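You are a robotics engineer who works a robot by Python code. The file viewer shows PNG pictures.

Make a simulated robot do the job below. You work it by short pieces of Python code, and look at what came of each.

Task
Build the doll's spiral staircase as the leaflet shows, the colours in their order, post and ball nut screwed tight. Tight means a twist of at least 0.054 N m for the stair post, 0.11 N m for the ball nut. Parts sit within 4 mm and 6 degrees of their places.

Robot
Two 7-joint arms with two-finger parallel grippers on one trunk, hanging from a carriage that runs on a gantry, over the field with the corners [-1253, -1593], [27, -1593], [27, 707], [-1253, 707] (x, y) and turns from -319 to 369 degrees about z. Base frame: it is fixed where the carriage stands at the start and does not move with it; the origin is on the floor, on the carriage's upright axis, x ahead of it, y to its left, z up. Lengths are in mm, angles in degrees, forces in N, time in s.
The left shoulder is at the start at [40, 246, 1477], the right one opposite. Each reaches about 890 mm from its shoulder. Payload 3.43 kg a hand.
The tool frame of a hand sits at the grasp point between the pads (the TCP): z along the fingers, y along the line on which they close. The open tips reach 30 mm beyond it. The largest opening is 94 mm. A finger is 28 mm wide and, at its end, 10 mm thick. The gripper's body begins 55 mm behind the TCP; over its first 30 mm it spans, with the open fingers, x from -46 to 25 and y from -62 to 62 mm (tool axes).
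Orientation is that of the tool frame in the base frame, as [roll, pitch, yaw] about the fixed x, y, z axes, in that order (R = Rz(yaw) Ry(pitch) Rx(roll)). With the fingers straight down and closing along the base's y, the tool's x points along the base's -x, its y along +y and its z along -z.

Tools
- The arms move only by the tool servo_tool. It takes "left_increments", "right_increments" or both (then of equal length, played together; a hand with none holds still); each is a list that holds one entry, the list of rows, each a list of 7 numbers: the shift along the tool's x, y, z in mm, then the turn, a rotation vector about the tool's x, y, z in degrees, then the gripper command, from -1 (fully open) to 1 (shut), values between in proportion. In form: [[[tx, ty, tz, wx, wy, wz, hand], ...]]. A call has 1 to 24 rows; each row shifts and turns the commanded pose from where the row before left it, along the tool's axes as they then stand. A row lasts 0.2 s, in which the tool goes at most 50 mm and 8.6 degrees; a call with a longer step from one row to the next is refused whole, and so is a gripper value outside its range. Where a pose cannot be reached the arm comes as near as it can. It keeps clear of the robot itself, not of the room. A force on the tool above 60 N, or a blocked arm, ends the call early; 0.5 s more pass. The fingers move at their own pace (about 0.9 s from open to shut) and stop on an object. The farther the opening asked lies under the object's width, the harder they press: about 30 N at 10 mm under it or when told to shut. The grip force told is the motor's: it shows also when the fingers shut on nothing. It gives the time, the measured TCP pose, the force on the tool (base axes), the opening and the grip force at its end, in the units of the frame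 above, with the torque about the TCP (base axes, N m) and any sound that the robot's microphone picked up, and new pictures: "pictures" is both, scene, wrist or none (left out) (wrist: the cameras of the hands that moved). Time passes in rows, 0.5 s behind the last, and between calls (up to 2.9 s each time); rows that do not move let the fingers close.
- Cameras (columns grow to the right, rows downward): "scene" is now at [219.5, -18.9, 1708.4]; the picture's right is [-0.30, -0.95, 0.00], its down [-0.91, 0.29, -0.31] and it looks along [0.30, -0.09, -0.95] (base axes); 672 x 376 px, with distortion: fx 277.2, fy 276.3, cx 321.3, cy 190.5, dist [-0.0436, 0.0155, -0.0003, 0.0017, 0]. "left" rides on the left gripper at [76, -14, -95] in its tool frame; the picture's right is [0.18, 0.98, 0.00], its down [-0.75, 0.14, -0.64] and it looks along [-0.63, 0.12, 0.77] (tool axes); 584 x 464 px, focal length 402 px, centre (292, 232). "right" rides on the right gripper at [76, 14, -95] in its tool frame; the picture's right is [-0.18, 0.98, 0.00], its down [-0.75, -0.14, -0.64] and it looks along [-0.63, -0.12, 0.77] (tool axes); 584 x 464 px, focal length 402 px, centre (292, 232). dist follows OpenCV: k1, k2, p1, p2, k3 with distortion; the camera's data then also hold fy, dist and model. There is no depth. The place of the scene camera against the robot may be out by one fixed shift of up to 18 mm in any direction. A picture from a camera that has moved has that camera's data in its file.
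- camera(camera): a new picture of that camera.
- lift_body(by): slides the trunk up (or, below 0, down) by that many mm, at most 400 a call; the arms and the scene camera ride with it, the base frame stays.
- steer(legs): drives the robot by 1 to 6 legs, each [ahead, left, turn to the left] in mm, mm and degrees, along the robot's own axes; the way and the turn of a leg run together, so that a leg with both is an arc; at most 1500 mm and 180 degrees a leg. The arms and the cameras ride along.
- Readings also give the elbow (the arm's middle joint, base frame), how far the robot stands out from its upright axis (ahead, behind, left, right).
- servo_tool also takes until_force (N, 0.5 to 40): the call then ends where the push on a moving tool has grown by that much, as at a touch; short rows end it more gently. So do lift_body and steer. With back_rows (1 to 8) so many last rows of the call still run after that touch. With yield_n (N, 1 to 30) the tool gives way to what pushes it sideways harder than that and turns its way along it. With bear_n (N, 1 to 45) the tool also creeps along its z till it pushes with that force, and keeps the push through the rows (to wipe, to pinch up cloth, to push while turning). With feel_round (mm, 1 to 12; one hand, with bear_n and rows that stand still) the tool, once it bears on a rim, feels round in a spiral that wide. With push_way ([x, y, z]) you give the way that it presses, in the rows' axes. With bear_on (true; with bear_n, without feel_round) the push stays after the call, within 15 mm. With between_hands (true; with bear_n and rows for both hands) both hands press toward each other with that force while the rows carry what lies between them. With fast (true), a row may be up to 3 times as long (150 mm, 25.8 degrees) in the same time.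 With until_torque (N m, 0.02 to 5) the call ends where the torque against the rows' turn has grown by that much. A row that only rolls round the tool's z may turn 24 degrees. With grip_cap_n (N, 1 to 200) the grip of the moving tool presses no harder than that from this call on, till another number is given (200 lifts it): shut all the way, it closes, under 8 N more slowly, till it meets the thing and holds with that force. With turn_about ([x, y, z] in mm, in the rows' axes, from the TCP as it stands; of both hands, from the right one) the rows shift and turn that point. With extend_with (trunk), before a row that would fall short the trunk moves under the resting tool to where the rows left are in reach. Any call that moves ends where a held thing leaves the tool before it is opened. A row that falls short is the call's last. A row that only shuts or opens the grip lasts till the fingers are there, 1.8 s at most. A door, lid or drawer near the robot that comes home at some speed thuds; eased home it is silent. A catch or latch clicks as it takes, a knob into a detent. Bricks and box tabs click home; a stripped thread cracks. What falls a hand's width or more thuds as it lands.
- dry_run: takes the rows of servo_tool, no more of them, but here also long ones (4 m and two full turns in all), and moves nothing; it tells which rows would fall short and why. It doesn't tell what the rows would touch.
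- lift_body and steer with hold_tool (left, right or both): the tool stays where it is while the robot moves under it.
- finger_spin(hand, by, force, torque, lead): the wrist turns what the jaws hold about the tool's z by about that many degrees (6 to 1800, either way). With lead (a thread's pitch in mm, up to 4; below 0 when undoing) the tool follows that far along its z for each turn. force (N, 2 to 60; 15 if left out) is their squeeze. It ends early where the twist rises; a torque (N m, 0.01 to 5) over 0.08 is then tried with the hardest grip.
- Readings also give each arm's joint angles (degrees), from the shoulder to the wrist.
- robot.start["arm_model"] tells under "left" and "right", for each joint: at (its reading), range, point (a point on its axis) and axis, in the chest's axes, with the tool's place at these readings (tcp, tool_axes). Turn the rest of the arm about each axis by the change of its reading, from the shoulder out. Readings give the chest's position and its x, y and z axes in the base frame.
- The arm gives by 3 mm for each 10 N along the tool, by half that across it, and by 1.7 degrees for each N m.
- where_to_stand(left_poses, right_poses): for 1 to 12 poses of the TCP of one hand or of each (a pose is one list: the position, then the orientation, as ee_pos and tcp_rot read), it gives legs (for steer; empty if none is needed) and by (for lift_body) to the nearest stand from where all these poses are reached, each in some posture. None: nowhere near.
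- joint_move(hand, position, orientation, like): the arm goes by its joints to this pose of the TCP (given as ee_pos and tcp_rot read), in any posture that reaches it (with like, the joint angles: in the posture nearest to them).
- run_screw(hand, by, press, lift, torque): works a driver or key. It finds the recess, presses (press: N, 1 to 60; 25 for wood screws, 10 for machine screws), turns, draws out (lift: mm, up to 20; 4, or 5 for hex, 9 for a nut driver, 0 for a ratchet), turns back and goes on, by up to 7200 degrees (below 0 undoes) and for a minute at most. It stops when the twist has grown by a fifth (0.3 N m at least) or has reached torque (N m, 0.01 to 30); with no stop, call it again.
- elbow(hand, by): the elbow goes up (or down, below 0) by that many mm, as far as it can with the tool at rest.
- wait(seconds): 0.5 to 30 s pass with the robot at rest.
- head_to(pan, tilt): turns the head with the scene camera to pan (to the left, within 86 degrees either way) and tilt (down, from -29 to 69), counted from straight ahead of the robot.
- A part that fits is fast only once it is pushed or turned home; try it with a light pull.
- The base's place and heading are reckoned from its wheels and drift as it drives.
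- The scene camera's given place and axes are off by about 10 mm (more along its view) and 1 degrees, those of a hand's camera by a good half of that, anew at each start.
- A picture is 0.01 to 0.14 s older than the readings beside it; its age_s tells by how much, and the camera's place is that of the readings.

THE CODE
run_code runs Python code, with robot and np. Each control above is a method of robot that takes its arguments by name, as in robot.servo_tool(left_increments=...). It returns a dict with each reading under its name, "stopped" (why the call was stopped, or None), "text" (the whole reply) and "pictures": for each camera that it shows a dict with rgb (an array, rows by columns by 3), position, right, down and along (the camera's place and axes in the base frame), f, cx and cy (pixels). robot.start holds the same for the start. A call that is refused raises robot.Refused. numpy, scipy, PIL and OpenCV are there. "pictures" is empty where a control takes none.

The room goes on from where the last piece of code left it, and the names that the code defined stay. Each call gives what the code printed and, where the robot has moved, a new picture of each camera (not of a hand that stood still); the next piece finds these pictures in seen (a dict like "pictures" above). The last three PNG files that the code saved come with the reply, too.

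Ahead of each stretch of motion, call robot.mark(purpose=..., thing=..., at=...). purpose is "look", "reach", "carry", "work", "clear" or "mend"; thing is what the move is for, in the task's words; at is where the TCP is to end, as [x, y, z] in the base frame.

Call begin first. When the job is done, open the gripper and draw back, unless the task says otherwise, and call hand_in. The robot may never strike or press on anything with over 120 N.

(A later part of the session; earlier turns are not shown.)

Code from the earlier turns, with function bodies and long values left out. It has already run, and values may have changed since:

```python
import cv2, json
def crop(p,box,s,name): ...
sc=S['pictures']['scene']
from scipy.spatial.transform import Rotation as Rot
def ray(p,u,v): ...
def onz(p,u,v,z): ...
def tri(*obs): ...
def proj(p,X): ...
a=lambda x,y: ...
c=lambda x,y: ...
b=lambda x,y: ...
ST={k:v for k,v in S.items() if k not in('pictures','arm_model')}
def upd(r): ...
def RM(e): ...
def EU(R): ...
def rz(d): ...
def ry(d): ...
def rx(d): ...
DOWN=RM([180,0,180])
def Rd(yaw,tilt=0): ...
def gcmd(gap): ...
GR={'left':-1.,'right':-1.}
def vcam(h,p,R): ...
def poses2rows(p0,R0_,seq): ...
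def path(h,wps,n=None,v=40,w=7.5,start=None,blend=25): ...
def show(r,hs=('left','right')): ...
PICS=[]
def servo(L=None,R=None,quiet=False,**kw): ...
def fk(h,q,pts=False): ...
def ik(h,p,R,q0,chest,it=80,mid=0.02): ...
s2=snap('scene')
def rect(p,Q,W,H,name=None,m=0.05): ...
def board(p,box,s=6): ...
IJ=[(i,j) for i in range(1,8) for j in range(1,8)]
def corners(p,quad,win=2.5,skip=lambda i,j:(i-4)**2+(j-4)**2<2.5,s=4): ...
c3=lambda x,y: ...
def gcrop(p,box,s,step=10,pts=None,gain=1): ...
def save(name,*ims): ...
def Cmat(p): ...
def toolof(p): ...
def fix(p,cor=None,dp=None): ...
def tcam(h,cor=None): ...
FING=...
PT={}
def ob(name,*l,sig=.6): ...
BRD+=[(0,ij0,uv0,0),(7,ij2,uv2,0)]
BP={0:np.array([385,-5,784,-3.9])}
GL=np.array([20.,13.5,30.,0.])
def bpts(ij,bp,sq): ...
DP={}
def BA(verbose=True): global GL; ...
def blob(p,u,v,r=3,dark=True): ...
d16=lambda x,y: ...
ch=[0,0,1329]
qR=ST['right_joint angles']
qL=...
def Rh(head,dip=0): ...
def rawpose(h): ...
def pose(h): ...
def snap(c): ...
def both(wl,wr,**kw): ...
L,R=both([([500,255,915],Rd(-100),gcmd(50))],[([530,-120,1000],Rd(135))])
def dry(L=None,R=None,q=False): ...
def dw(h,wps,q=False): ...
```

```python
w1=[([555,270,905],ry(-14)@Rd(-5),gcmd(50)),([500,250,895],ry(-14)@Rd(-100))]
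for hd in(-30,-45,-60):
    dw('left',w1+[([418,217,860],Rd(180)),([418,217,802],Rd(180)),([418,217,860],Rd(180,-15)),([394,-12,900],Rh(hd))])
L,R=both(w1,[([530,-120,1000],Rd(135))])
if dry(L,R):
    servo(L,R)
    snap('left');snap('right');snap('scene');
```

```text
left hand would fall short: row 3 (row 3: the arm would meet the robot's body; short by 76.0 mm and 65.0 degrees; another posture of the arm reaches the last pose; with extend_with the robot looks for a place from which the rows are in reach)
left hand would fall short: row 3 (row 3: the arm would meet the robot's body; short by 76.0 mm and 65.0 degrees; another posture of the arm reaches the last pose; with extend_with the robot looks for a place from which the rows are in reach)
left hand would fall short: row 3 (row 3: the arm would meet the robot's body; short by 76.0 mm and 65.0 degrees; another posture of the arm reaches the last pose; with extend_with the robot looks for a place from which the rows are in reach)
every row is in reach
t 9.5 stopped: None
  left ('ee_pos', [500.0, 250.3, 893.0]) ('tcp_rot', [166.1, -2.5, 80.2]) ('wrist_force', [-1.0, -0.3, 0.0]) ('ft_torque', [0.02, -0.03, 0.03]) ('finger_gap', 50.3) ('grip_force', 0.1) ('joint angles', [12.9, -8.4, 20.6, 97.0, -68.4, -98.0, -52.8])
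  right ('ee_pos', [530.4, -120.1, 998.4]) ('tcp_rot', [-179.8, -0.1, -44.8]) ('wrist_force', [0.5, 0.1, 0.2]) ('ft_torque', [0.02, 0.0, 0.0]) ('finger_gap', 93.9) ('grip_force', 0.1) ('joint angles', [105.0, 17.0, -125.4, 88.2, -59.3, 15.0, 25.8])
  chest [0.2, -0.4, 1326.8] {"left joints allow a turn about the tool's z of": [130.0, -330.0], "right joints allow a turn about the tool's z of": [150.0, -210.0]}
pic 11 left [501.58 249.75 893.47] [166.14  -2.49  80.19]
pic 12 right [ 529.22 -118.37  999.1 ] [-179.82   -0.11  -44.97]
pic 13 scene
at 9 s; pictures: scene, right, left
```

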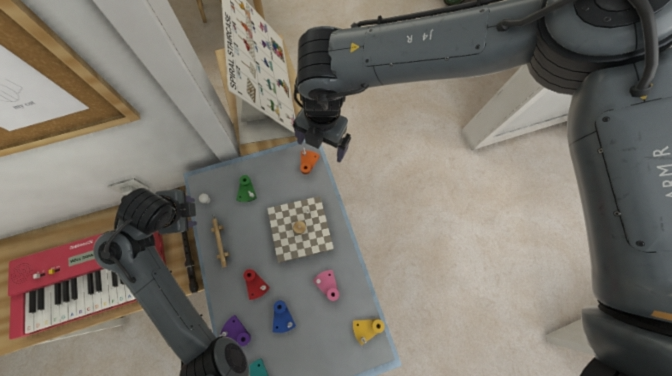

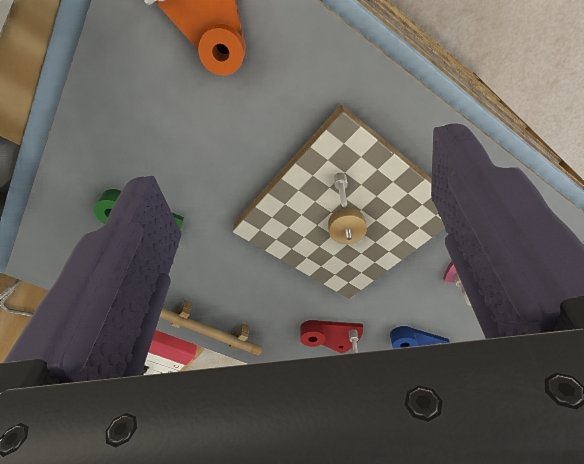

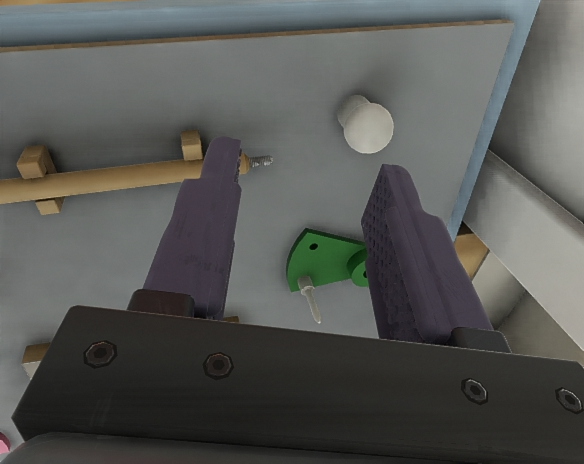

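```python
save('a.png',gcrop(PICS[12],(225,95,450,305),5))
save('b.png',gcrop(PICS[12],(150,290,460,365),6))
save('c.png',gcrop(PICS[11],(0,80,420,335),4,20))
```

```text
at 9 s; pictures: a.png, b.png, c.png
```

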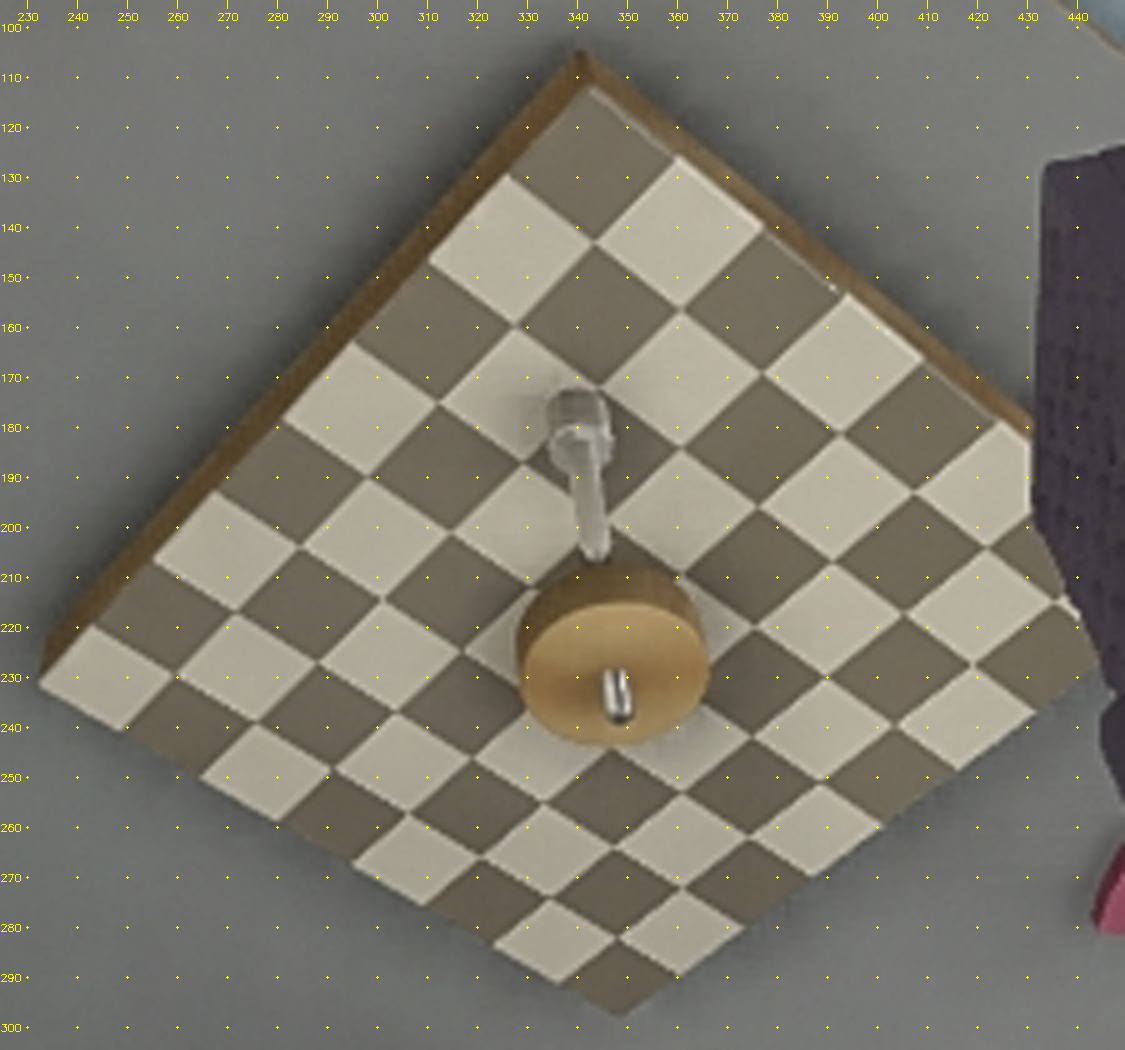

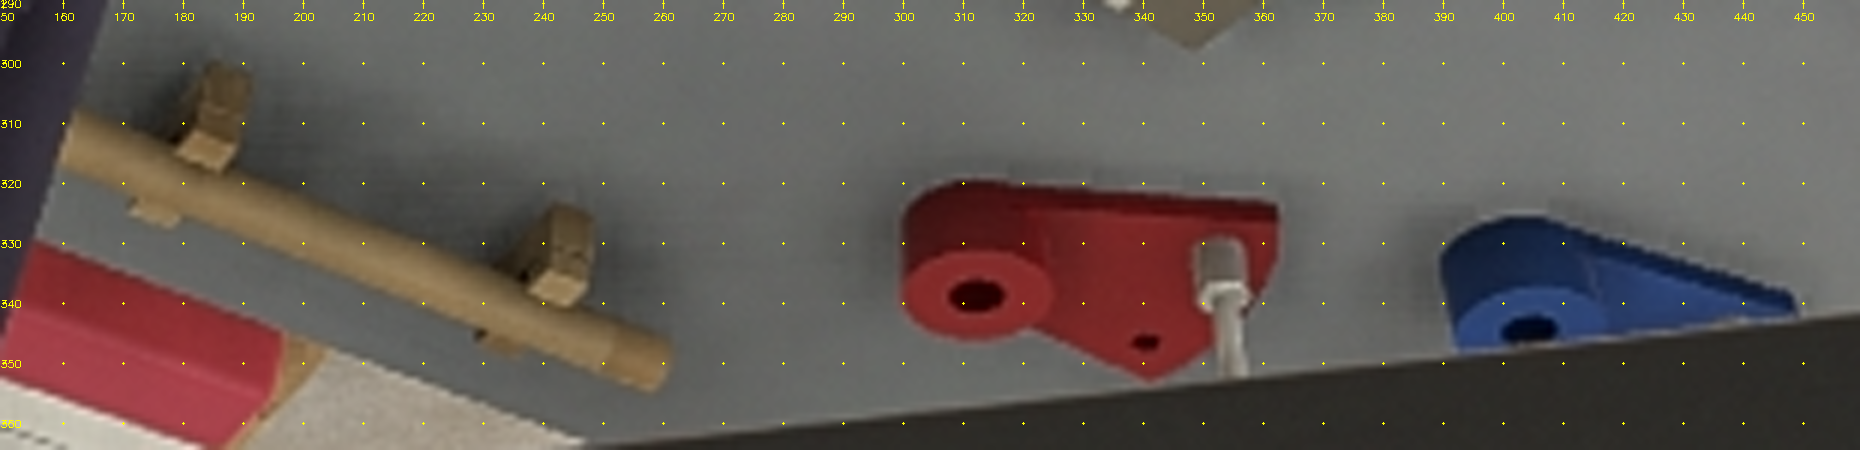

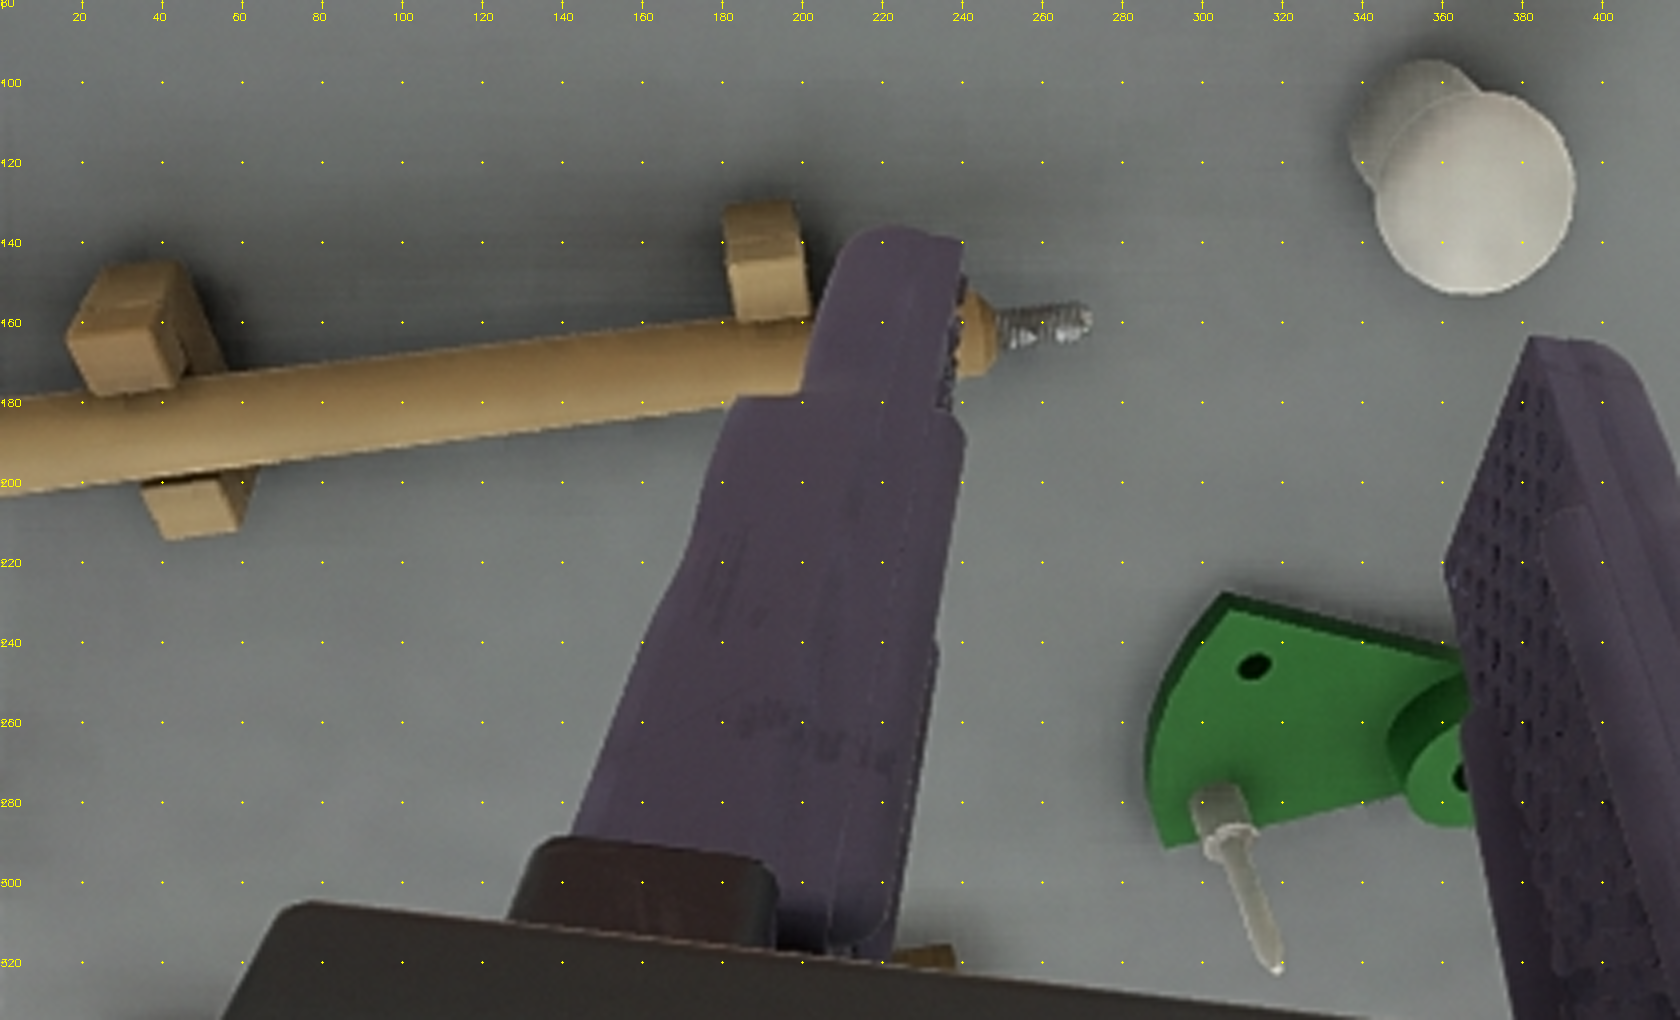

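```python
ij,uv=corners(PICS[12],[(448,226),(342.5,112),(232,231),(348,298)],win=4);print(len(ij))
BRD.append((12,ij,uv,0))
ob('orange_hub',(12,*blob(PICS[12],221,52,13)))
ob('red_hub',(12,312,338.8),(0,*blob(sc,*a(351,680))),(7,*blob(s2,*c3(515,880))))
ob('red_hole',(12,340.3,346.5),(0,*blob(sc,*a(366,762),2)),(7,*blob(s2,*c3(542,1035),2)))
ob('blue_hub',(12,404.3,344.3),(0,*blob(sc,*a(479,814))),(7,*blob(s2,280,306)))
ob('green_hole',(11,313,246),(0,*blob(sc,*a(309,347),2)),(7,*blob(s2,*c3(444,257),2)))
ob('green_hub',(11,366.5,273.5),(0,*blob(sc,*a(326,273))),(7,*blob(s2,*c3(478,121))),sig=1)
ob('ball',(11,368,127.8))
ob('matL',(11,512,23),sig=1.5)
ob('leaf',(9,387,47),sig=1.5)
ob('post_bot',(12,259.8,350.5),(7,*d16(385,972)),sig=1)
ob('post_top',(11,248.5,162),(7,*d16(238,185)),sig=1)
ob('post_tip',(11,272.5,159.5),(7,*d16(218,120)),sig=1)
ob('v1',(11,48,205.5),(12,242.5,337),(7,*d16(425,757)),sig=1)
FING.append(('left',50.3,[(240.3,139),None,(382,163.3),(360,223)]))
BA()
for hd in(-30,-45,-60):
  for w in ([([470,235,860],ry(-7)@Rd(-140))],[([480,235,865],ry(-14)@Rd(-170))],[([450,260,865],rx(-10)@Rd(-140))]):
    dw('left',w+[([418,217,850],Rd(180)),([418,217,802],Rd(180)),([418,217,860],Rd(180,-15)),([394,-12,900],Rh(hd))])
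```

```text
19
scene [ -4.45 -18.69  -4.54   0.09   0.67   0.29] +- [5.16 5.53 3.45 0.35 0.33 0.17]
left [-4.2  -3.55 -6.12 -0.33 -0.24 -0.05] +- [0.71 0.67 0.96 0.22 0.25 0.14]
right [-1.   -4.29  3.13  0.21 -0.01  0.09] +- [0.4  0.5  0.8  0.14 0.14 0.11]
sq,fw,fz,e [19.91 13.71 29.74  0.36] [0.09 0.13 0.51 0.22]
board 0 [395.62 -12.57 783.17  -4.3 ] [0.7  0.86 1.55 0.16]
ball [565.65 231.39 791.5 ] [0.78 0.75 2.  ]
blue_hub [209.02  98.75 784.62] [1.7  1.78 2.15]
green_hole [542.88 130.29 773.65] [0.89 1.43 1.98]
green_hub [584.49 103.5  786.47] [1.47 2.17 2.46]
leaf [698.05 -94.11 762.1 ] [0.96 1.17 1.87]
matL [657.24 276.61 770.82] [2.29 0.89 3.48]
matR [ 661.16 -146.77  764.57] [3.52 0.8  5.51]
orange_hole [ 601.51 -124.32  771.19] [1.75 0.66 3.92]
orange_hub [569.14 -83.25 783.96] [0.54 0.66 2.14]
post_bot [352.65 217.65 782.75] [1.95 3.21 3.12]
post_tip [511.54 214.97 785.6 ] [0.99 2.1  3.74]
post_top [497.77 214.35 784.16] [0.85 2.08 3.7 ]
red_hole [261.53 161.73 772.72] [1.51 1.95 2.24]
red_hub [313.12 155.74 784.86] [1.34 1.89 2.14]
tabL [676.06 289.7  766.01] [4.43 1.34 6.9 ]
v1 [387.19 202.51 784.62] [0.92 0.93 1.5 ]
pic 0 scene [-0.05 -0.05 -0.02 -0.02  0.02 -0.  ] rms 0.33 max 1.14
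pic 1 right [-0.02 -0.04 -0.01 -0.01  0.   -0.  ] rms 0.20 max 0.31
pic 2 left [ 0.01  0.09  0.01  0.01 -0.    0.  ] rms 0.45 max 0.84
pic 4 right [ 0.09  0.13  0.09  0.01 -0.01  0.  ] rms 0.30 max 0.78
pic 5 left [ 0.2  -0.01 -0.01 -0.   -0.01 -0.  ] rms 0.60 max 0.93
pic 6 right [ 0.06 -0.03 -0.01 -0.   -0.   -0.01] rms 0.37 max 0.52
pic 7 scene [ 0.06  0.05  0.02  0.01 -0.02  0.  ] rms 0.29 max 0.82
pic 9 right [-0.09 -0.01 -0.03 -0.    0.01  0.01] rms 0.58 max 0.62
pic 11 left [-0.26 -0.07  0.   -0.    0.01 -0.01] rms 0.34 max 0.91
pic 12 right [-0.   -0.06 -0.04 -0.    0.   -0.  ] rms 0.27 max 0.63
fing [-0.06 -1.1   0.11  1.58  0.09  0.91 -0.47 -1.36 -0.74  0.06 -0.04  0.18  0.87  0.46 -0.02  0.97  0.83  0.12 -0.28 -0.75 -0.23 -2.83]
every row is in reach
every row is in reach
every row is in reach
every row is in reach
every row is in reach
every row is in reach
every row is in reach
every row is in reach
every row is in reach
at 9 s; pictures: scene
```

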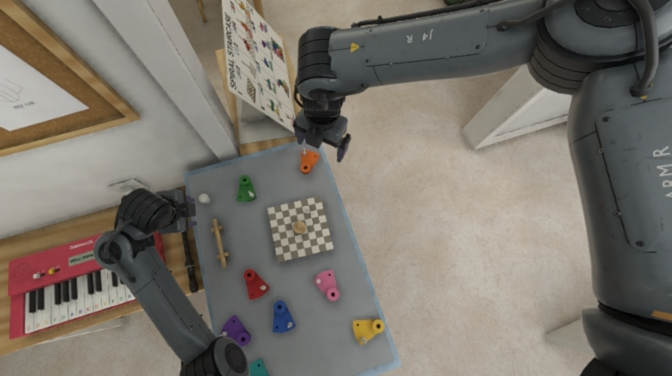

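```python
L,R=both([([470,235,860],ry(-7)@Rd(-140),gcmd(36)),([416,216.2,845],Rd(-181.3))],[([410,-30,1035],Rd(200),gcmd(40))])
if dry(L,R):
    servo(L,R)
    snap('left');snap('right');snap('scene');
    save('a.png',gcrop(PICS[-3],(200,0,420,330),4,20,pts=proj(fix(PICS[-3]),[PT['post_bot'],PT['post_top'],PT['v1'],[416,216.2,783.5]])))
    save('b.png',gcrop(PICS[-2],(0,0,450,200),4,20))
```

```text
every row is in reach
t 13.5 stopped: None
  left ('ee_pos', [414.7, 216.6, 844.5]) ('tcp_rot', [179.8, 0.0, -1.3]) ('wrist_force', [0.2, 0.4, 0.5]) ('ft_torque', [0.0, -0.01, 0.03]) ('finger_gap', 36.1) ('grip_force', 0.1) ('joint angles', [0.5, -10.6, 12.3, 102.6, -43.7, -104.9, -150.9])
  right ('ee_pos', [410.3, -32.1, 1033.4]) ('tcp_rot', [-179.9, 0.3, 20.1]) ('wrist_force', [-0.7, 0.3, -0.9]) ('ft_torque', [0.0, 0.0, 0.02]) ('finger_gap', 40.2) ('grip_force', 0.1) ('joint angles', [114.5, 8.8, -123.8, 109.6, -54.5, 13.9, -12.4])
  chest [0.2, -0.3, 1327.2] {"left joints allow a turn about the tool's z of": [10.0, -150.0], "right joints allow a turn about the tool's z of": [190.0, -170.0]}
pic 14 left [413.69 216.27 843.63] [179.82   0.07  -1.26]
pic 15 right [ 410.13  -33.37 1034.35] [179.97   0.42  20.26]
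pic 16 scene
at 13 s; pictures: scene, right, left, a.png, b.png
```

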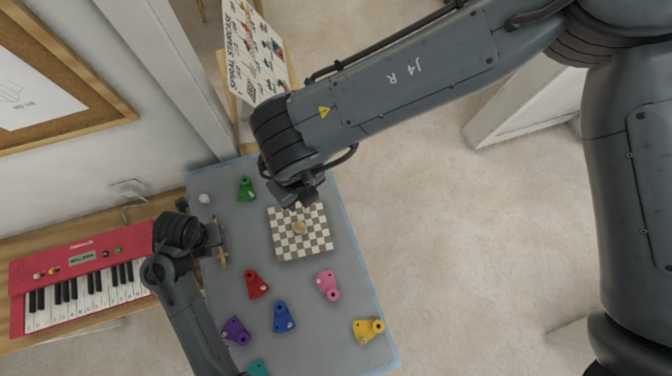

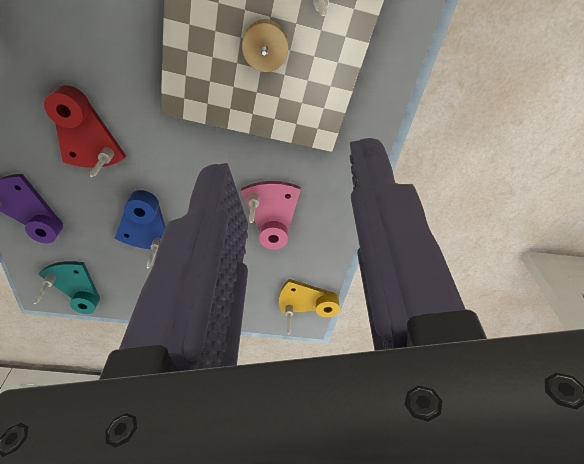

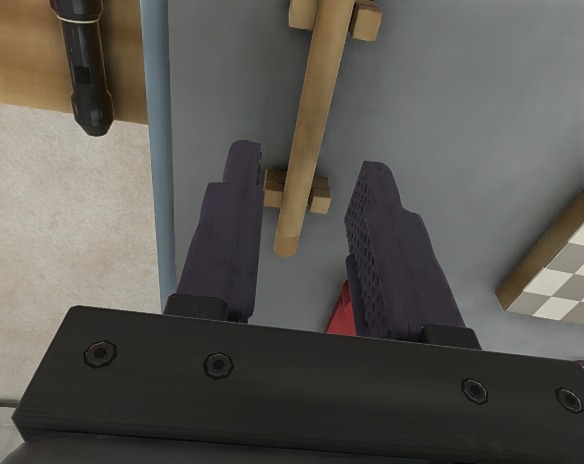

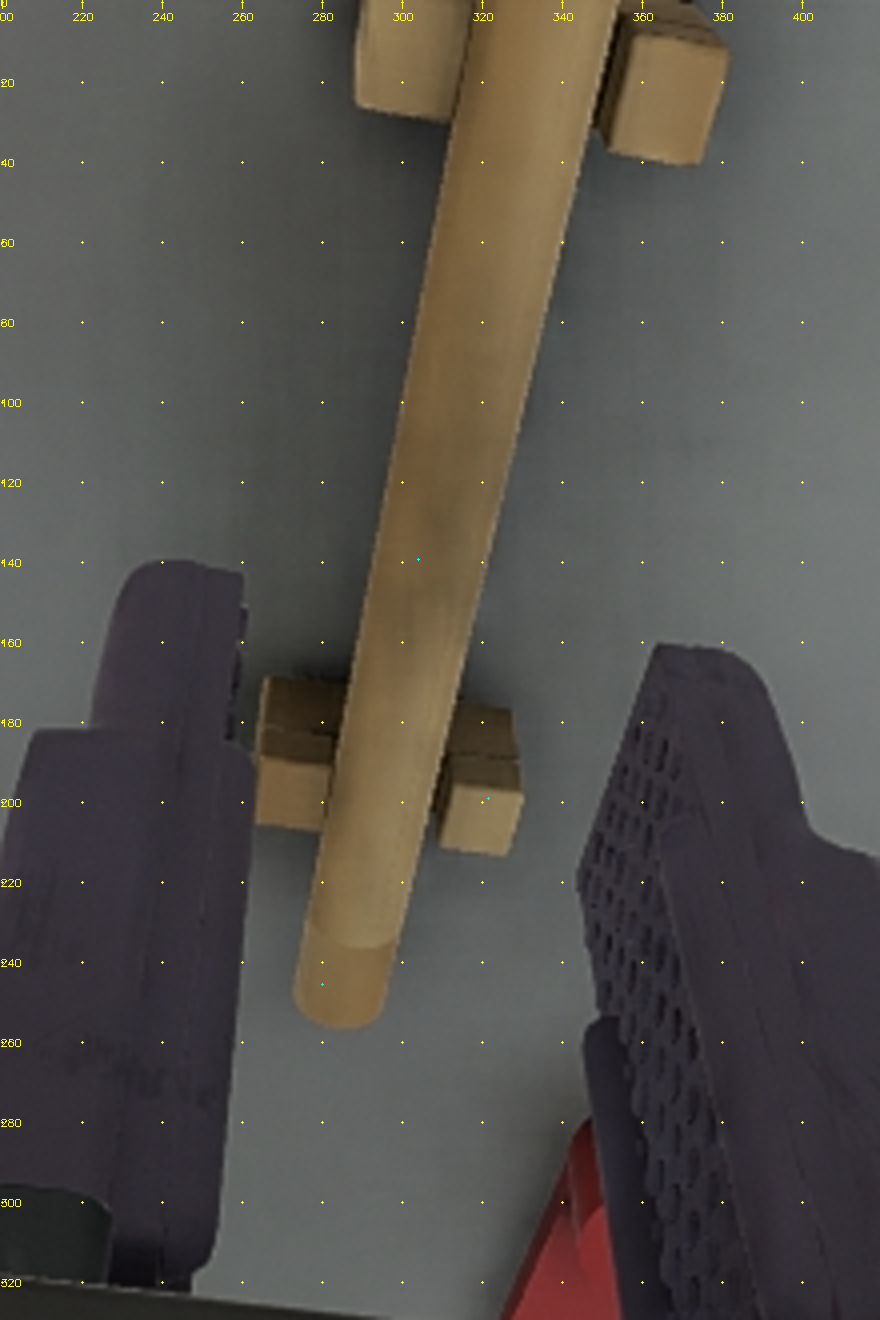

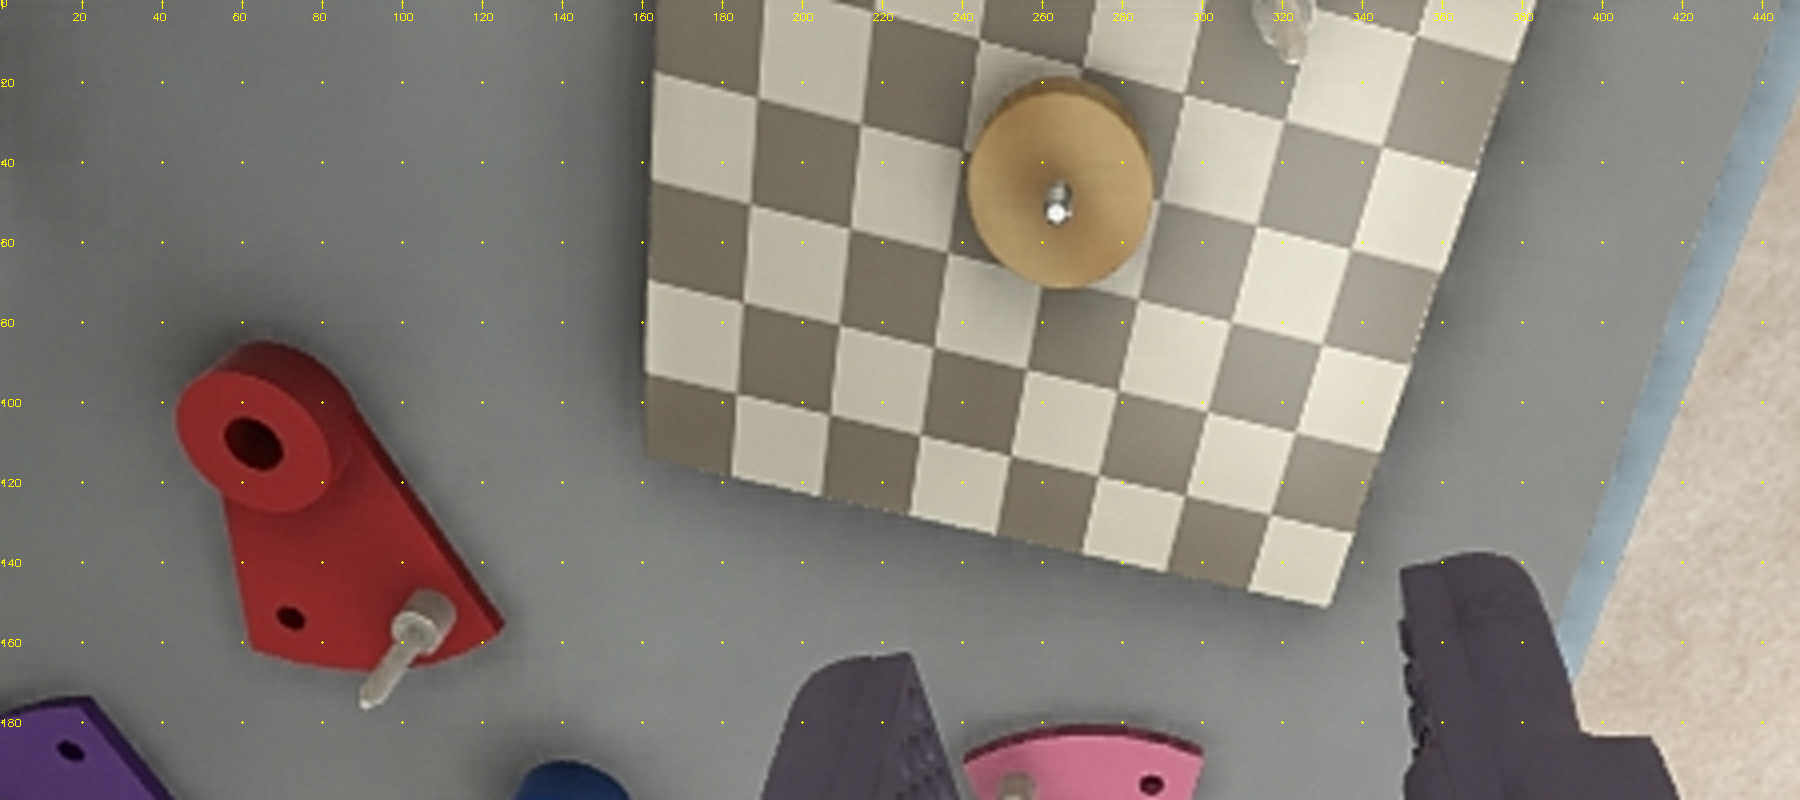

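```python
def cmp():
  for i,p in enumerate(PICS):
    h=p['cam']
    if h=='scene':
        print(i,'scene',p['position'],p['st']['chest position'],p['st']['robot x, y, heading']);continue
    t,R=toolof(p);e=np.array(p['st'][h+'_ee_pos']);f,Rf=fk(h,p['st'][h+'_joint angles']);f=f+p['st']['chest position']
    print(i,h,t,'ee-cam',e-t,'fk-cam',f-t,'fk-ee',f-e,Rot.from_matrix(Rf@R.T).as_rotvec(degrees=True))
cmp()
def autoboard(i,bk=None,win=4,skip=None):
    bk=max(BP) if bk is None else bk
    p=PICS[i];q=fix(i);s=4
    ij=np.float32([k for k in IJ if (k[0]-4)**2+(k[1]-4)**2>2.5]);uv=proj(q,bpts(ij,BP[bk],GL[0]))
    H,W=p['rgb'].shape[:2];ok=(uv[:,0]>win+2)&(uv[:,0]<W-win-3)&(uv[:,1]>win+2)&(uv[:,1]<H-win-3);ij,uv=ij[ok],uv[ok]
    if len(ij)==0: print('no corners');return ij,uv
    g0=cv2.cvtColor(np.ascontiguousarray(p['rgb']),cv2.COLOR_RGB2GRAY)
    g=cv2.GaussianBlur(cv2.resize(g0,None,fx=s,fy=s,interpolation=cv2.INTER_CUBIC),(0,0),2)
    w=int(win*s)
    u2=(cv2.cornerSubPix(g,np.float32((uv+.5)*s-.5).reshape(-1,1,2),(w,w),(-1,-1),(3,50,.001)).reshape(-1,2)+.5)/s-.5
    keep=[]
    for k in range(len(ij)):
        o=proj(q,bpts(ij[k]+.2*np.array([[1,1],[-1,-1],[1,-1],[-1,1]]),BP[bk],GL[0]))-uv[k]+u2[k]
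        v=np.array([p['rgb'][int(np.clip(round(y),0,H-1)),int(np.clip(round(x),0,W-1))] for x,y in o],float)
        m=v.mean(1);con=(m[2]+m[3]-m[0]-m[1])/2*(1 if int(ij[k].sum())%2 else -1)
        keep.append(con>25 and np.abs(v[0]-v[1]).max()<.35*con and np.abs(v[2]-v[3]).max()<.35*con and np.linalg.norm(u2[k]-uv[k])>1e-3)
    keep=np.array(keep);ij,uv,u2=ij[keep],uv[keep],u2[keep]
    if len(ij)>5:
        A=np.c_[ij,np.ones(len(ij))];m=np.ones(len(ij),bool)
        for th in(1.5,.8,.5):
            r=np.linalg.norm(A@np.linalg.lstsq(A[m],(u2-uv)[m],rcond=None)[0]-(u2-uv),axis=1);m=r<th
        ij,uv,u2=ij[m],uv[m],u2[m]
    print('board',i,len(ij),(u2-uv).mean(0) if len(ij) else None);return ij,u2
BRD[2]=(12,*autoboard(12),0);BRD.append((15,*autoboard(15),0))
p=PICS[15]
ob('red_hub',(15,*blob(p,62.5,110.3,12)));ob('red_hole',(15,*blob(p,72,154,6)))
ob('blue_hub',(15,*blob(p,139,211,9)))
for n,uv,a0,u7 in(('purple_hub',(40,232),(328,947),(244,340)),('pink_hub',(273.5,239),(703,762),(333,294)),('yellow_hub',(327,310),(891,893),(378,327)),('teal_hub',(82,306),(420,1150),None),
   ('purple_hole',(17,187),(288,875),(234,322)),('pink_hole',(287,196),(689,680),(329,274)),('yellow_hole',(295,289),(805,890),(358,326)),('teal_hole',(76,272),(394,1056),None),('blue_hole',(126,235),(468,898),(278,326))):
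    hub=n.endswith('hub')
    ob(n,(15,*blob(p,*uv,8 if hub else 5)),(0,*blob(sc,*a(*a0),3 if hub else 2)))
    if u7: ob(n,(7,*blob(s2,*u7,3 if hub else 2)))
ob('v1',(14,319.7,204.2),sig=1);ob('post_bot',(14,284,248),sig=1)
FING.append(('left',36.1,[(260.3,142.7),None,(363.3,160.3),(343.5,219)]))
FING.append(('right',40.2,[(227,162.3),None,(349.3,141.5),None]))
BA()
```

```text
0 scene [ 219.5  -18.9 1708.4] [-0.1, 0.7, 1478.0] [-2.4, 2.1, 0.1]
1 right [ 556.29 -171.65 1067.88] ee-cam [-0.29 -0.65  0.32] fk-cam [-0.22  0.89  0.62] fk-ee [0.07 1.54 0.31] [-0.1   0.04  0.05]
2 left [ 575.47  280.33 1067.38] ee-cam [1.43 0.97 1.42] fk-cam [0.85 1.39 2.46] fk-ee [-0.57  0.42  1.03] [ 0.01 -0.03  0.04]
3 scene [ 219.6  -18.8 1558.9] [1.0, -0.1, 1329.2] [-2.4, 2.1, 0.1]
4 right [ 556.03 -171.57  919.2 ] ee-cam [-0.03  1.57 -0.1 ] fk-cam [1.68 0.04 1.41] fk-ee [ 1.7  -1.53  1.52] [ 0.09 -0.04 -0.17]
5 left [576.53 280.74 921.45] ee-cam [ 1.37  0.86 -0.85] fk-cam [ 1.45  0.72 -0.59] fk-ee [ 0.08 -0.13  0.27] [-0.05  0.   -0.01]
6 right [ 720.19 -239.8   959.04] ee-cam [ 0.41 -1.1   0.16] fk-cam [ 0.8  -0.07  0.9 ] fk-ee [0.39 1.02 0.74] [-0.03  0.12  0.04]
7 scene [ 219.5  -18.8 1558.9] [1.0, 0.0, 1329.2] [-2.4, 2.1, 0.1]
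8 left [574.86 281.04 920.76] ee-cam [ 2.14 -0.64 -1.46] fk-cam [ 1.41 -0.18 -0.31] fk-ee [-0.73  0.47  1.15] [-0.    0.05 -0.01]
9 right [ 700.67 -228.4   964.72] ee-cam [ 0.63  0.9  -1.32] fk-cam [1.46 0.78 1.12] fk-ee [ 0.83 -0.12  2.44] [ 0.01 -0.07  0.15]
10 scene [ 219.5  -18.8 1558.9] [0.9, -0.1, 1329.2] [-2.4, 2.1, 0.1]
11 left [501.58 249.75 893.47] ee-cam [-1.58  0.55 -0.47] fk-cam [-0.85  0.11 -0.75] fk-ee [ 0.73 -0.44 -0.28] [-0.07  0.04  0.04]
12 right [ 529.22 -118.37  999.1 ] ee-cam [ 1.18 -1.73 -0.7 ] fk-cam [ 0.67 -1.09  0.19] fk-ee [-0.51  0.63  0.89] [ 0.04 -0.1   0.05]
13 scene [ 219.5  -18.9 1558. ] [0.2, -0.4, 1326.8] [-2.4, 2.1, 0.1]
14 left [413.69 216.27 843.63] ee-cam [1.01 0.33 0.87] fk-cam [ 1.59 -0.01  1.92] fk-ee [ 0.58 -0.35  1.05] [-0.06 -0.05  0.03]
15 right [ 410.13  -33.37 1034.35] ee-cam [ 0.17  1.27 -0.95] fk-cam [-0.33  0.64 -0.96] fk-ee [-0.5  -0.63 -0.01] [ 0.11 -0.03 -0.1 ]
16 scene [ 219.5  -18.9 1558.3] [0.2, -0.3, 1327.2] [-2.4, 2.1, 0.1]
board 12 37 [0.1  0.16]
board 15 25 [1.93 1.94]
scene [ -3.51 -20.49  -5.76   0.03   0.65   0.11] +- [4.86 4.72 2.47 0.3  0.31 0.14]
left [-3.81 -3.8  -7.68 -0.48 -0.38 -0.11] +- [0.64 0.66 0.75 0.21 0.22 0.12]
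right [-0.79 -4.38  1.89  0.13 -0.07  0.04] +- [0.3  0.41 0.65 0.09 0.11 0.09]
sq,fw,fz,e [19.92 13.85 29.7   0.74] [0.06 0.11 0.52 0.14]
board 0 [395.41 -13.61 785.15  -4.16] [0.48 0.47 1.1  0.11]
ball [565.67 230.91 790.88] [0.75 0.68 1.88]
blue_hole [161.55 118.6  774.51] [1.67 1.28 2.13]
blue_hub [208.64  97.29 786.55] [1.4  1.13 1.7 ]
green_hole [542.23 129.82 774.17] [0.82 1.3  1.79]
green_hub [583.93 103.09 787.18] [1.43 2.11 2.33]
leaf [697.99 -94.28 762.3 ] [0.95 1.15 1.77]
matL [658.51 276.28 769.37] [2.29 0.87 3.46]
matR [ 660.9  -146.95  765.45] [3.51 0.77 5.5 ]
orange_hole [ 601.21 -124.47  771.96] [1.73 0.64 3.9 ]
orange_hub [568.8  -83.38 784.68] [0.5  0.64 1.94]
pink_hole [246.47 -54.99 774.97] [1.47 0.87 2.4 ]
pink_hub [195.46 -47.05 787.21] [1.6  0.94 2.18]
post_bot [352.73 215.67 784.87] [1.28 0.64 1.54]
post_tip [510.97 214.7  785.55] [0.96 2.01 3.55]
post_top [497.11 214.06 784.11] [0.82 1.99 3.52]
purple_hole [210.17 224.26 774.04] [1.54 1.61 2.11]
purple_hub [161.49 206.75 786.32] [1.65 1.54 1.99]
red_hole [260.91 160.2  774.84] [1.27 1.31 1.79]
red_hub [312.36 154.15 787.04] [1.09 1.25 1.75]
tabL [676.35 289.29 766.52] [4.39 1.29 6.82]
teal_hole [ 90.05 186.11 774.37] [2.29 1.7  2.38]
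teal_hub [ 37.32 183.14 783.29] [2.41 1.71 2.28]
v1 [385.83 203.02 786.23] [0.79 0.56 1.22]
yellow_hole [102.78 -85.07 775.18] [1.92 1.12 2.25]
yellow_hub [  85.33 -133.9   787.84] [1.98 1.19 2.19]
pic 0 scene [-0.03 -0.05 -0.02 -0.01  0.01 -0.  ] rms 0.31 max 1.09
pic 1 right [-0.03 -0.01 -0.01 -0.    0.    0.  ] rms 0.20 max 0.38
pic 2 left [ 0.01  0.13  0.01  0.02 -0.    0.01] rms 0.55 max 1.07
pic 4 right [ 0.16  0.03  0.08  0.   -0.02 -0.  ] rms 0.23 max 0.55
pic 5 left [ 0.2   0.04 -0.03  0.   -0.01 -0.  ] rms 0.71 max 1.04
pic 6 right [ 0.08 -0.02  0.   -0.   -0.01 -0.01] rms 0.43 max 0.57
pic 7 scene [ 0.04  0.05  0.03  0.01 -0.01  0.  ] rms 0.29 max 0.80
pic 9 right [-0.09 -0.   -0.02 -0.    0.01  0.01] rms 0.55 max 0.64
pic 11 left [-0.49 -0.12  0.11 -0.01  0.03 -0.02] rms 0.45 max 1.01
pic 12 right [-0.38 -0.16 -0.1   0.01  0.02  0.11] rms 0.27 max 0.72
pic 14 left [ 0.14 -0.03 -0.08 -0.   -0.01  0.  ] rms 0.50 max 0.90
pic 15 right [ 0.29  0.15  0.03  0.01 -0.03 -0.07] rms 0.22 max 0.57
fing [-0.24 -1.18  0.03  1.56 -0.09  1.19 -0.68 -0.96 -0.56  0.32  0.26  0.24  0.61  0.77 -0.3   1.16  0.08  0.25  0.12 -0.36  0.14 -2.59  0.26 -0.19  0.03 -0.59
 -0.35 -0.49  0.09 -0.22  0.18 -0.02]
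at 13 s; pictures: none, as the robot has not moved
```

```python
def fuse(p):
    h=p['cam'];st=p['st']
    if 'raw' not in p: p['raw']=toolof(p)
    t,R=p['raw'];e=np.array(st[h+'_ee_pos']);f,Rf=fk(h,st[h+'_joint angles']);CA=np.array(st['chest axes']).T;f=CA@f+st['chest position'];Rf=CA@Rf
    f=f-[0.1,0,0.9]
    t=.15*t+.35*e+.5*f;R=Rot.from_matrix([R,Rf,RM(st[h+'_tcp_rot'])]).mean().as_matrix()
    p.update({k:v for k,v in vcam(h,t,R).items() if k in('position','right','down','along')});p['tcp']=(t,R);return p
for p in PICS:
    if p['cam']!='scene': fuse(p)
def pose(h):
    p=dict(robot.camera(camera=h)['pictures'][h]);p['cam']=h;p['st']=dict(ST);return fuse(p)['tcp']
def snap(c):
    p=dict(robot.camera(camera=c)['pictures'][c]);p['cam']=c;p['st']=dict(ST)
    if c!='scene': fuse(p);p['gap']=ST[c+'_finger_gap']
    PICS.append(p);print('pic',len(PICS)-1,c,*((p['tcp'][0],EU(p['tcp'][1])) if c!='scene' else ()));return p
BA()
q=fix(14,dp=DP[14])
for z in(783,785):
    E=[(onz(q,u0,v,z),onz(q,u1,v,z)) for u0,u1,v in((310,345.5,40),(299.7,331,100),(289.5,317,160),(278.3,302,220))]
    print(z,[((e[0]+e[1])/2,round(abs(e[0][1]-e[1][1]),1)) for e in E])
print(PICS[14]['tcp'][0])
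```

```text
scene [ -4.9  -17.64  -7.72   0.16   0.73   0.13] +- [4.91 4.74 2.5  0.3  0.32 0.14]
left [-4.15 -2.75 -7.24 -0.04 -0.26 -0.05] +- [0.62 0.63 0.73 0.2  0.22 0.12]
right [-0.81 -4.55  2.37  0.1  -0.06  0.04] +- [0.3  0.41 0.64 0.09 0.11 0.09]
sq,fw,fz,e [20.02 13.79 29.82  0.68] [0.06 0.11 0.5  0.14]
board 0 [394.94 -12.97 782.33  -4.16] [0.49 0.47 1.11 0.11]
ball [565.62 231.68 789.74] [0.74 0.68 1.89]
blue_hole [160.16 119.91 771.73] [1.69 1.28 2.15]
blue_hub [207.36  98.45 783.87] [1.42 1.13 1.71]
green_hole [542.17 130.8  772.46] [0.82 1.31 1.8 ]
green_hub [583.95 104.01 785.28] [1.44 2.12 2.35]
leaf [698.71 -94.2  762.26] [0.95 1.15 1.77]
matL [658.23 277.29 768.18] [2.24 0.83 3.41]
matR [ 660.62 -146.95  766.63] [3.52 0.77 5.49]
orange_hole [ 600.85 -124.65  773.96] [1.74 0.64 3.91]
orange_hub [569.35 -83.52 784.66] [0.52 0.65 1.97]
pink_hole [245.28 -54.45 771.97] [1.49 0.86 2.41]
pink_hub [194.01 -46.45 784.23] [1.61 0.93 2.2 ]
post_bot [352.8  215.76 783.6 ] [1.28 0.65 1.55]
post_tip [510.56 215.71 784.81] [0.96 2.01 3.6 ]
post_top [496.74 215.06 783.36] [0.81 1.99 3.57]
purple_hole [209.1  225.92 771.43] [1.55 1.61 2.11]
purple_hub [160.19 208.38 783.71] [1.67 1.54 2.  ]
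red_hole [259.98 161.56 772.26] [1.28 1.32 1.8 ]
red_hub [311.64 155.45 784.53] [1.1  1.26 1.76]
tabL [676.8  290.39 763.68] [4.37 1.28 6.91]
teal_hole [ 88.64 187.62 771.85] [2.3  1.69 2.39]
teal_hub [ 35.74 184.66 780.81] [2.43 1.7  2.3 ]
v1 [385.65 203.07 784.51] [0.77 0.56 1.22]
yellow_hole [100.9  -84.57 772.11] [1.94 1.12 2.26]
yellow_hub [  83.3  -133.63  784.73] [2.   1.19 2.21]
pic 0 scene [-0.05 -0.02  0.   -0.01  0.02 -0.  ] rms 0.31 max 0.95
pic 1 right [ 0.15  0.    0.04  0.   -0.02 -0.  ] rms 0.23 max 0.48
pic 2 left [ 0.02  0.07  0.01  0.01 -0.    0.  ] rms 0.41 max 0.76
pic 4 right [-0.06 -0.23 -0.08 -0.02  0.01 -0.01] rms 0.34 max 0.70
pic 5 left [-0.03  0.08 -0.07  0.    0.01 -0.  ] rms 0.44 max 0.72
pic 6 right [ 0.08 -0.    0.02  0.   -0.01 -0.01] rms 0.46 max 0.54
pic 7 scene [ 0.06  0.03  0.    0.   -0.02  0.  ] rms 0.30 max 0.80
pic 9 right [-0.12 -0.03 -0.05 -0.01  0.01  0.01] rms 0.81 max 0.89
pic 11 left [-0.17 -0.15  0.2  -0.02  0.01 -0.01] rms 0.31 max 0.69
pic 12 right [-0.53  0.27 -0.24  0.02  0.02  0.05] rms 0.27 max 0.90
pic 14 left [ 0.12  0.12 -0.09  0.01 -0.01 -0.  ] rms 0.52 max 0.96
pic 15 right [ 0.51 -0.12  0.29 -0.02 -0.04 -0.03] rms 0.24 max 0.56
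fing [-0.47 -1.19 -0.24  1.36  0.24  1.12 -0.41 -1.22 -0.45  0.32  0.13  0.39  0.4   0.75 -0.22  1.31  0.27  0.27 -0.1  -0.39  0.11 -2.45  0.47 -0.16 -0.19 -0.62
 -0.42 -0.36  0.15 -0.28  0.18 -0.05]
783 [(array([458.17, 214.95, 783.  ]), np.float64(13.0)), (array([435.08, 215.  , 783.  ]), np.float64(12.6)), (array([406.99, 214.93, 783.  ]), np.float64(12.3)), (array([371.94, 215.34, 783.  ]), np.float64(11.9))]
785 [(array([458.66, 215.2 , 785.  ]), np.float64(12.8)), (array([435.86, 215.25, 785.  ]), np.float64(12.4)), (array([408.11, 215.18, 785.  ]), np.float64(12.1)), (array([373.5 , 215.58, 785.  ]), np.float64(11.7))]
[414.79 216.38 844.45]
at 13 s; pictures: none, as the robot has not moved
```

```python
def still(g,n=1): return [[0,0,0,0,0,0,float(g)] for _ in range(n)]
robot.mark(purpose='reach',thing='stair post',at=[415,215.1,803.5])
L=path('left',[([415,215.1,803.5],Rd(-180.3))],v=20)
if dry(L+still(1)):
    servo(L+still(1,2))
    snap('left')
    save('a.png',gcrop(PICS[-1],(200,0,420,350),4,20))
    for hd in(-30,-45,-60):
        dry(path('left',[([415,215,840],Rd(-180.3,-3)),([410,160,885],Rd(-185,-30)),([395,-13,890]-20*Rh(hd)[:,2],Rh(hd))]))
```

```text
every row is in reach
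t 15.5 stopped: None
  left ('ee_pos', [415.3, 215.2, 804.5]) ('tcp_rot', [-179.9, 0.2, -0.2]) ('wrist_force', [-0.2, 0.0, 0.2]) ('ft_torque', [0.01, 0.05, -0.01]) ('finger_gap', 10.7) ('grip_force', 30.1) ('joint angles', [-0.1, -4.9, 7.6, 96.0, -43.2, -97.4, -145.1])
  chest [0.2, -0.3, 1327.1] {'left_mean force': [0.07, -0.2, 0.0], 'right_mean force': [0.18, 0.16, -0.05], "left joints allow a turn about the tool's z of": [50.0, -360.0]}
pic 17 left [415.35 214.59 803.54] [-179.86    0.19   -0.34]
every row is in reach
every row is in reach
every row is in reach
at 16 s; pictures: scene, left, a.png
```

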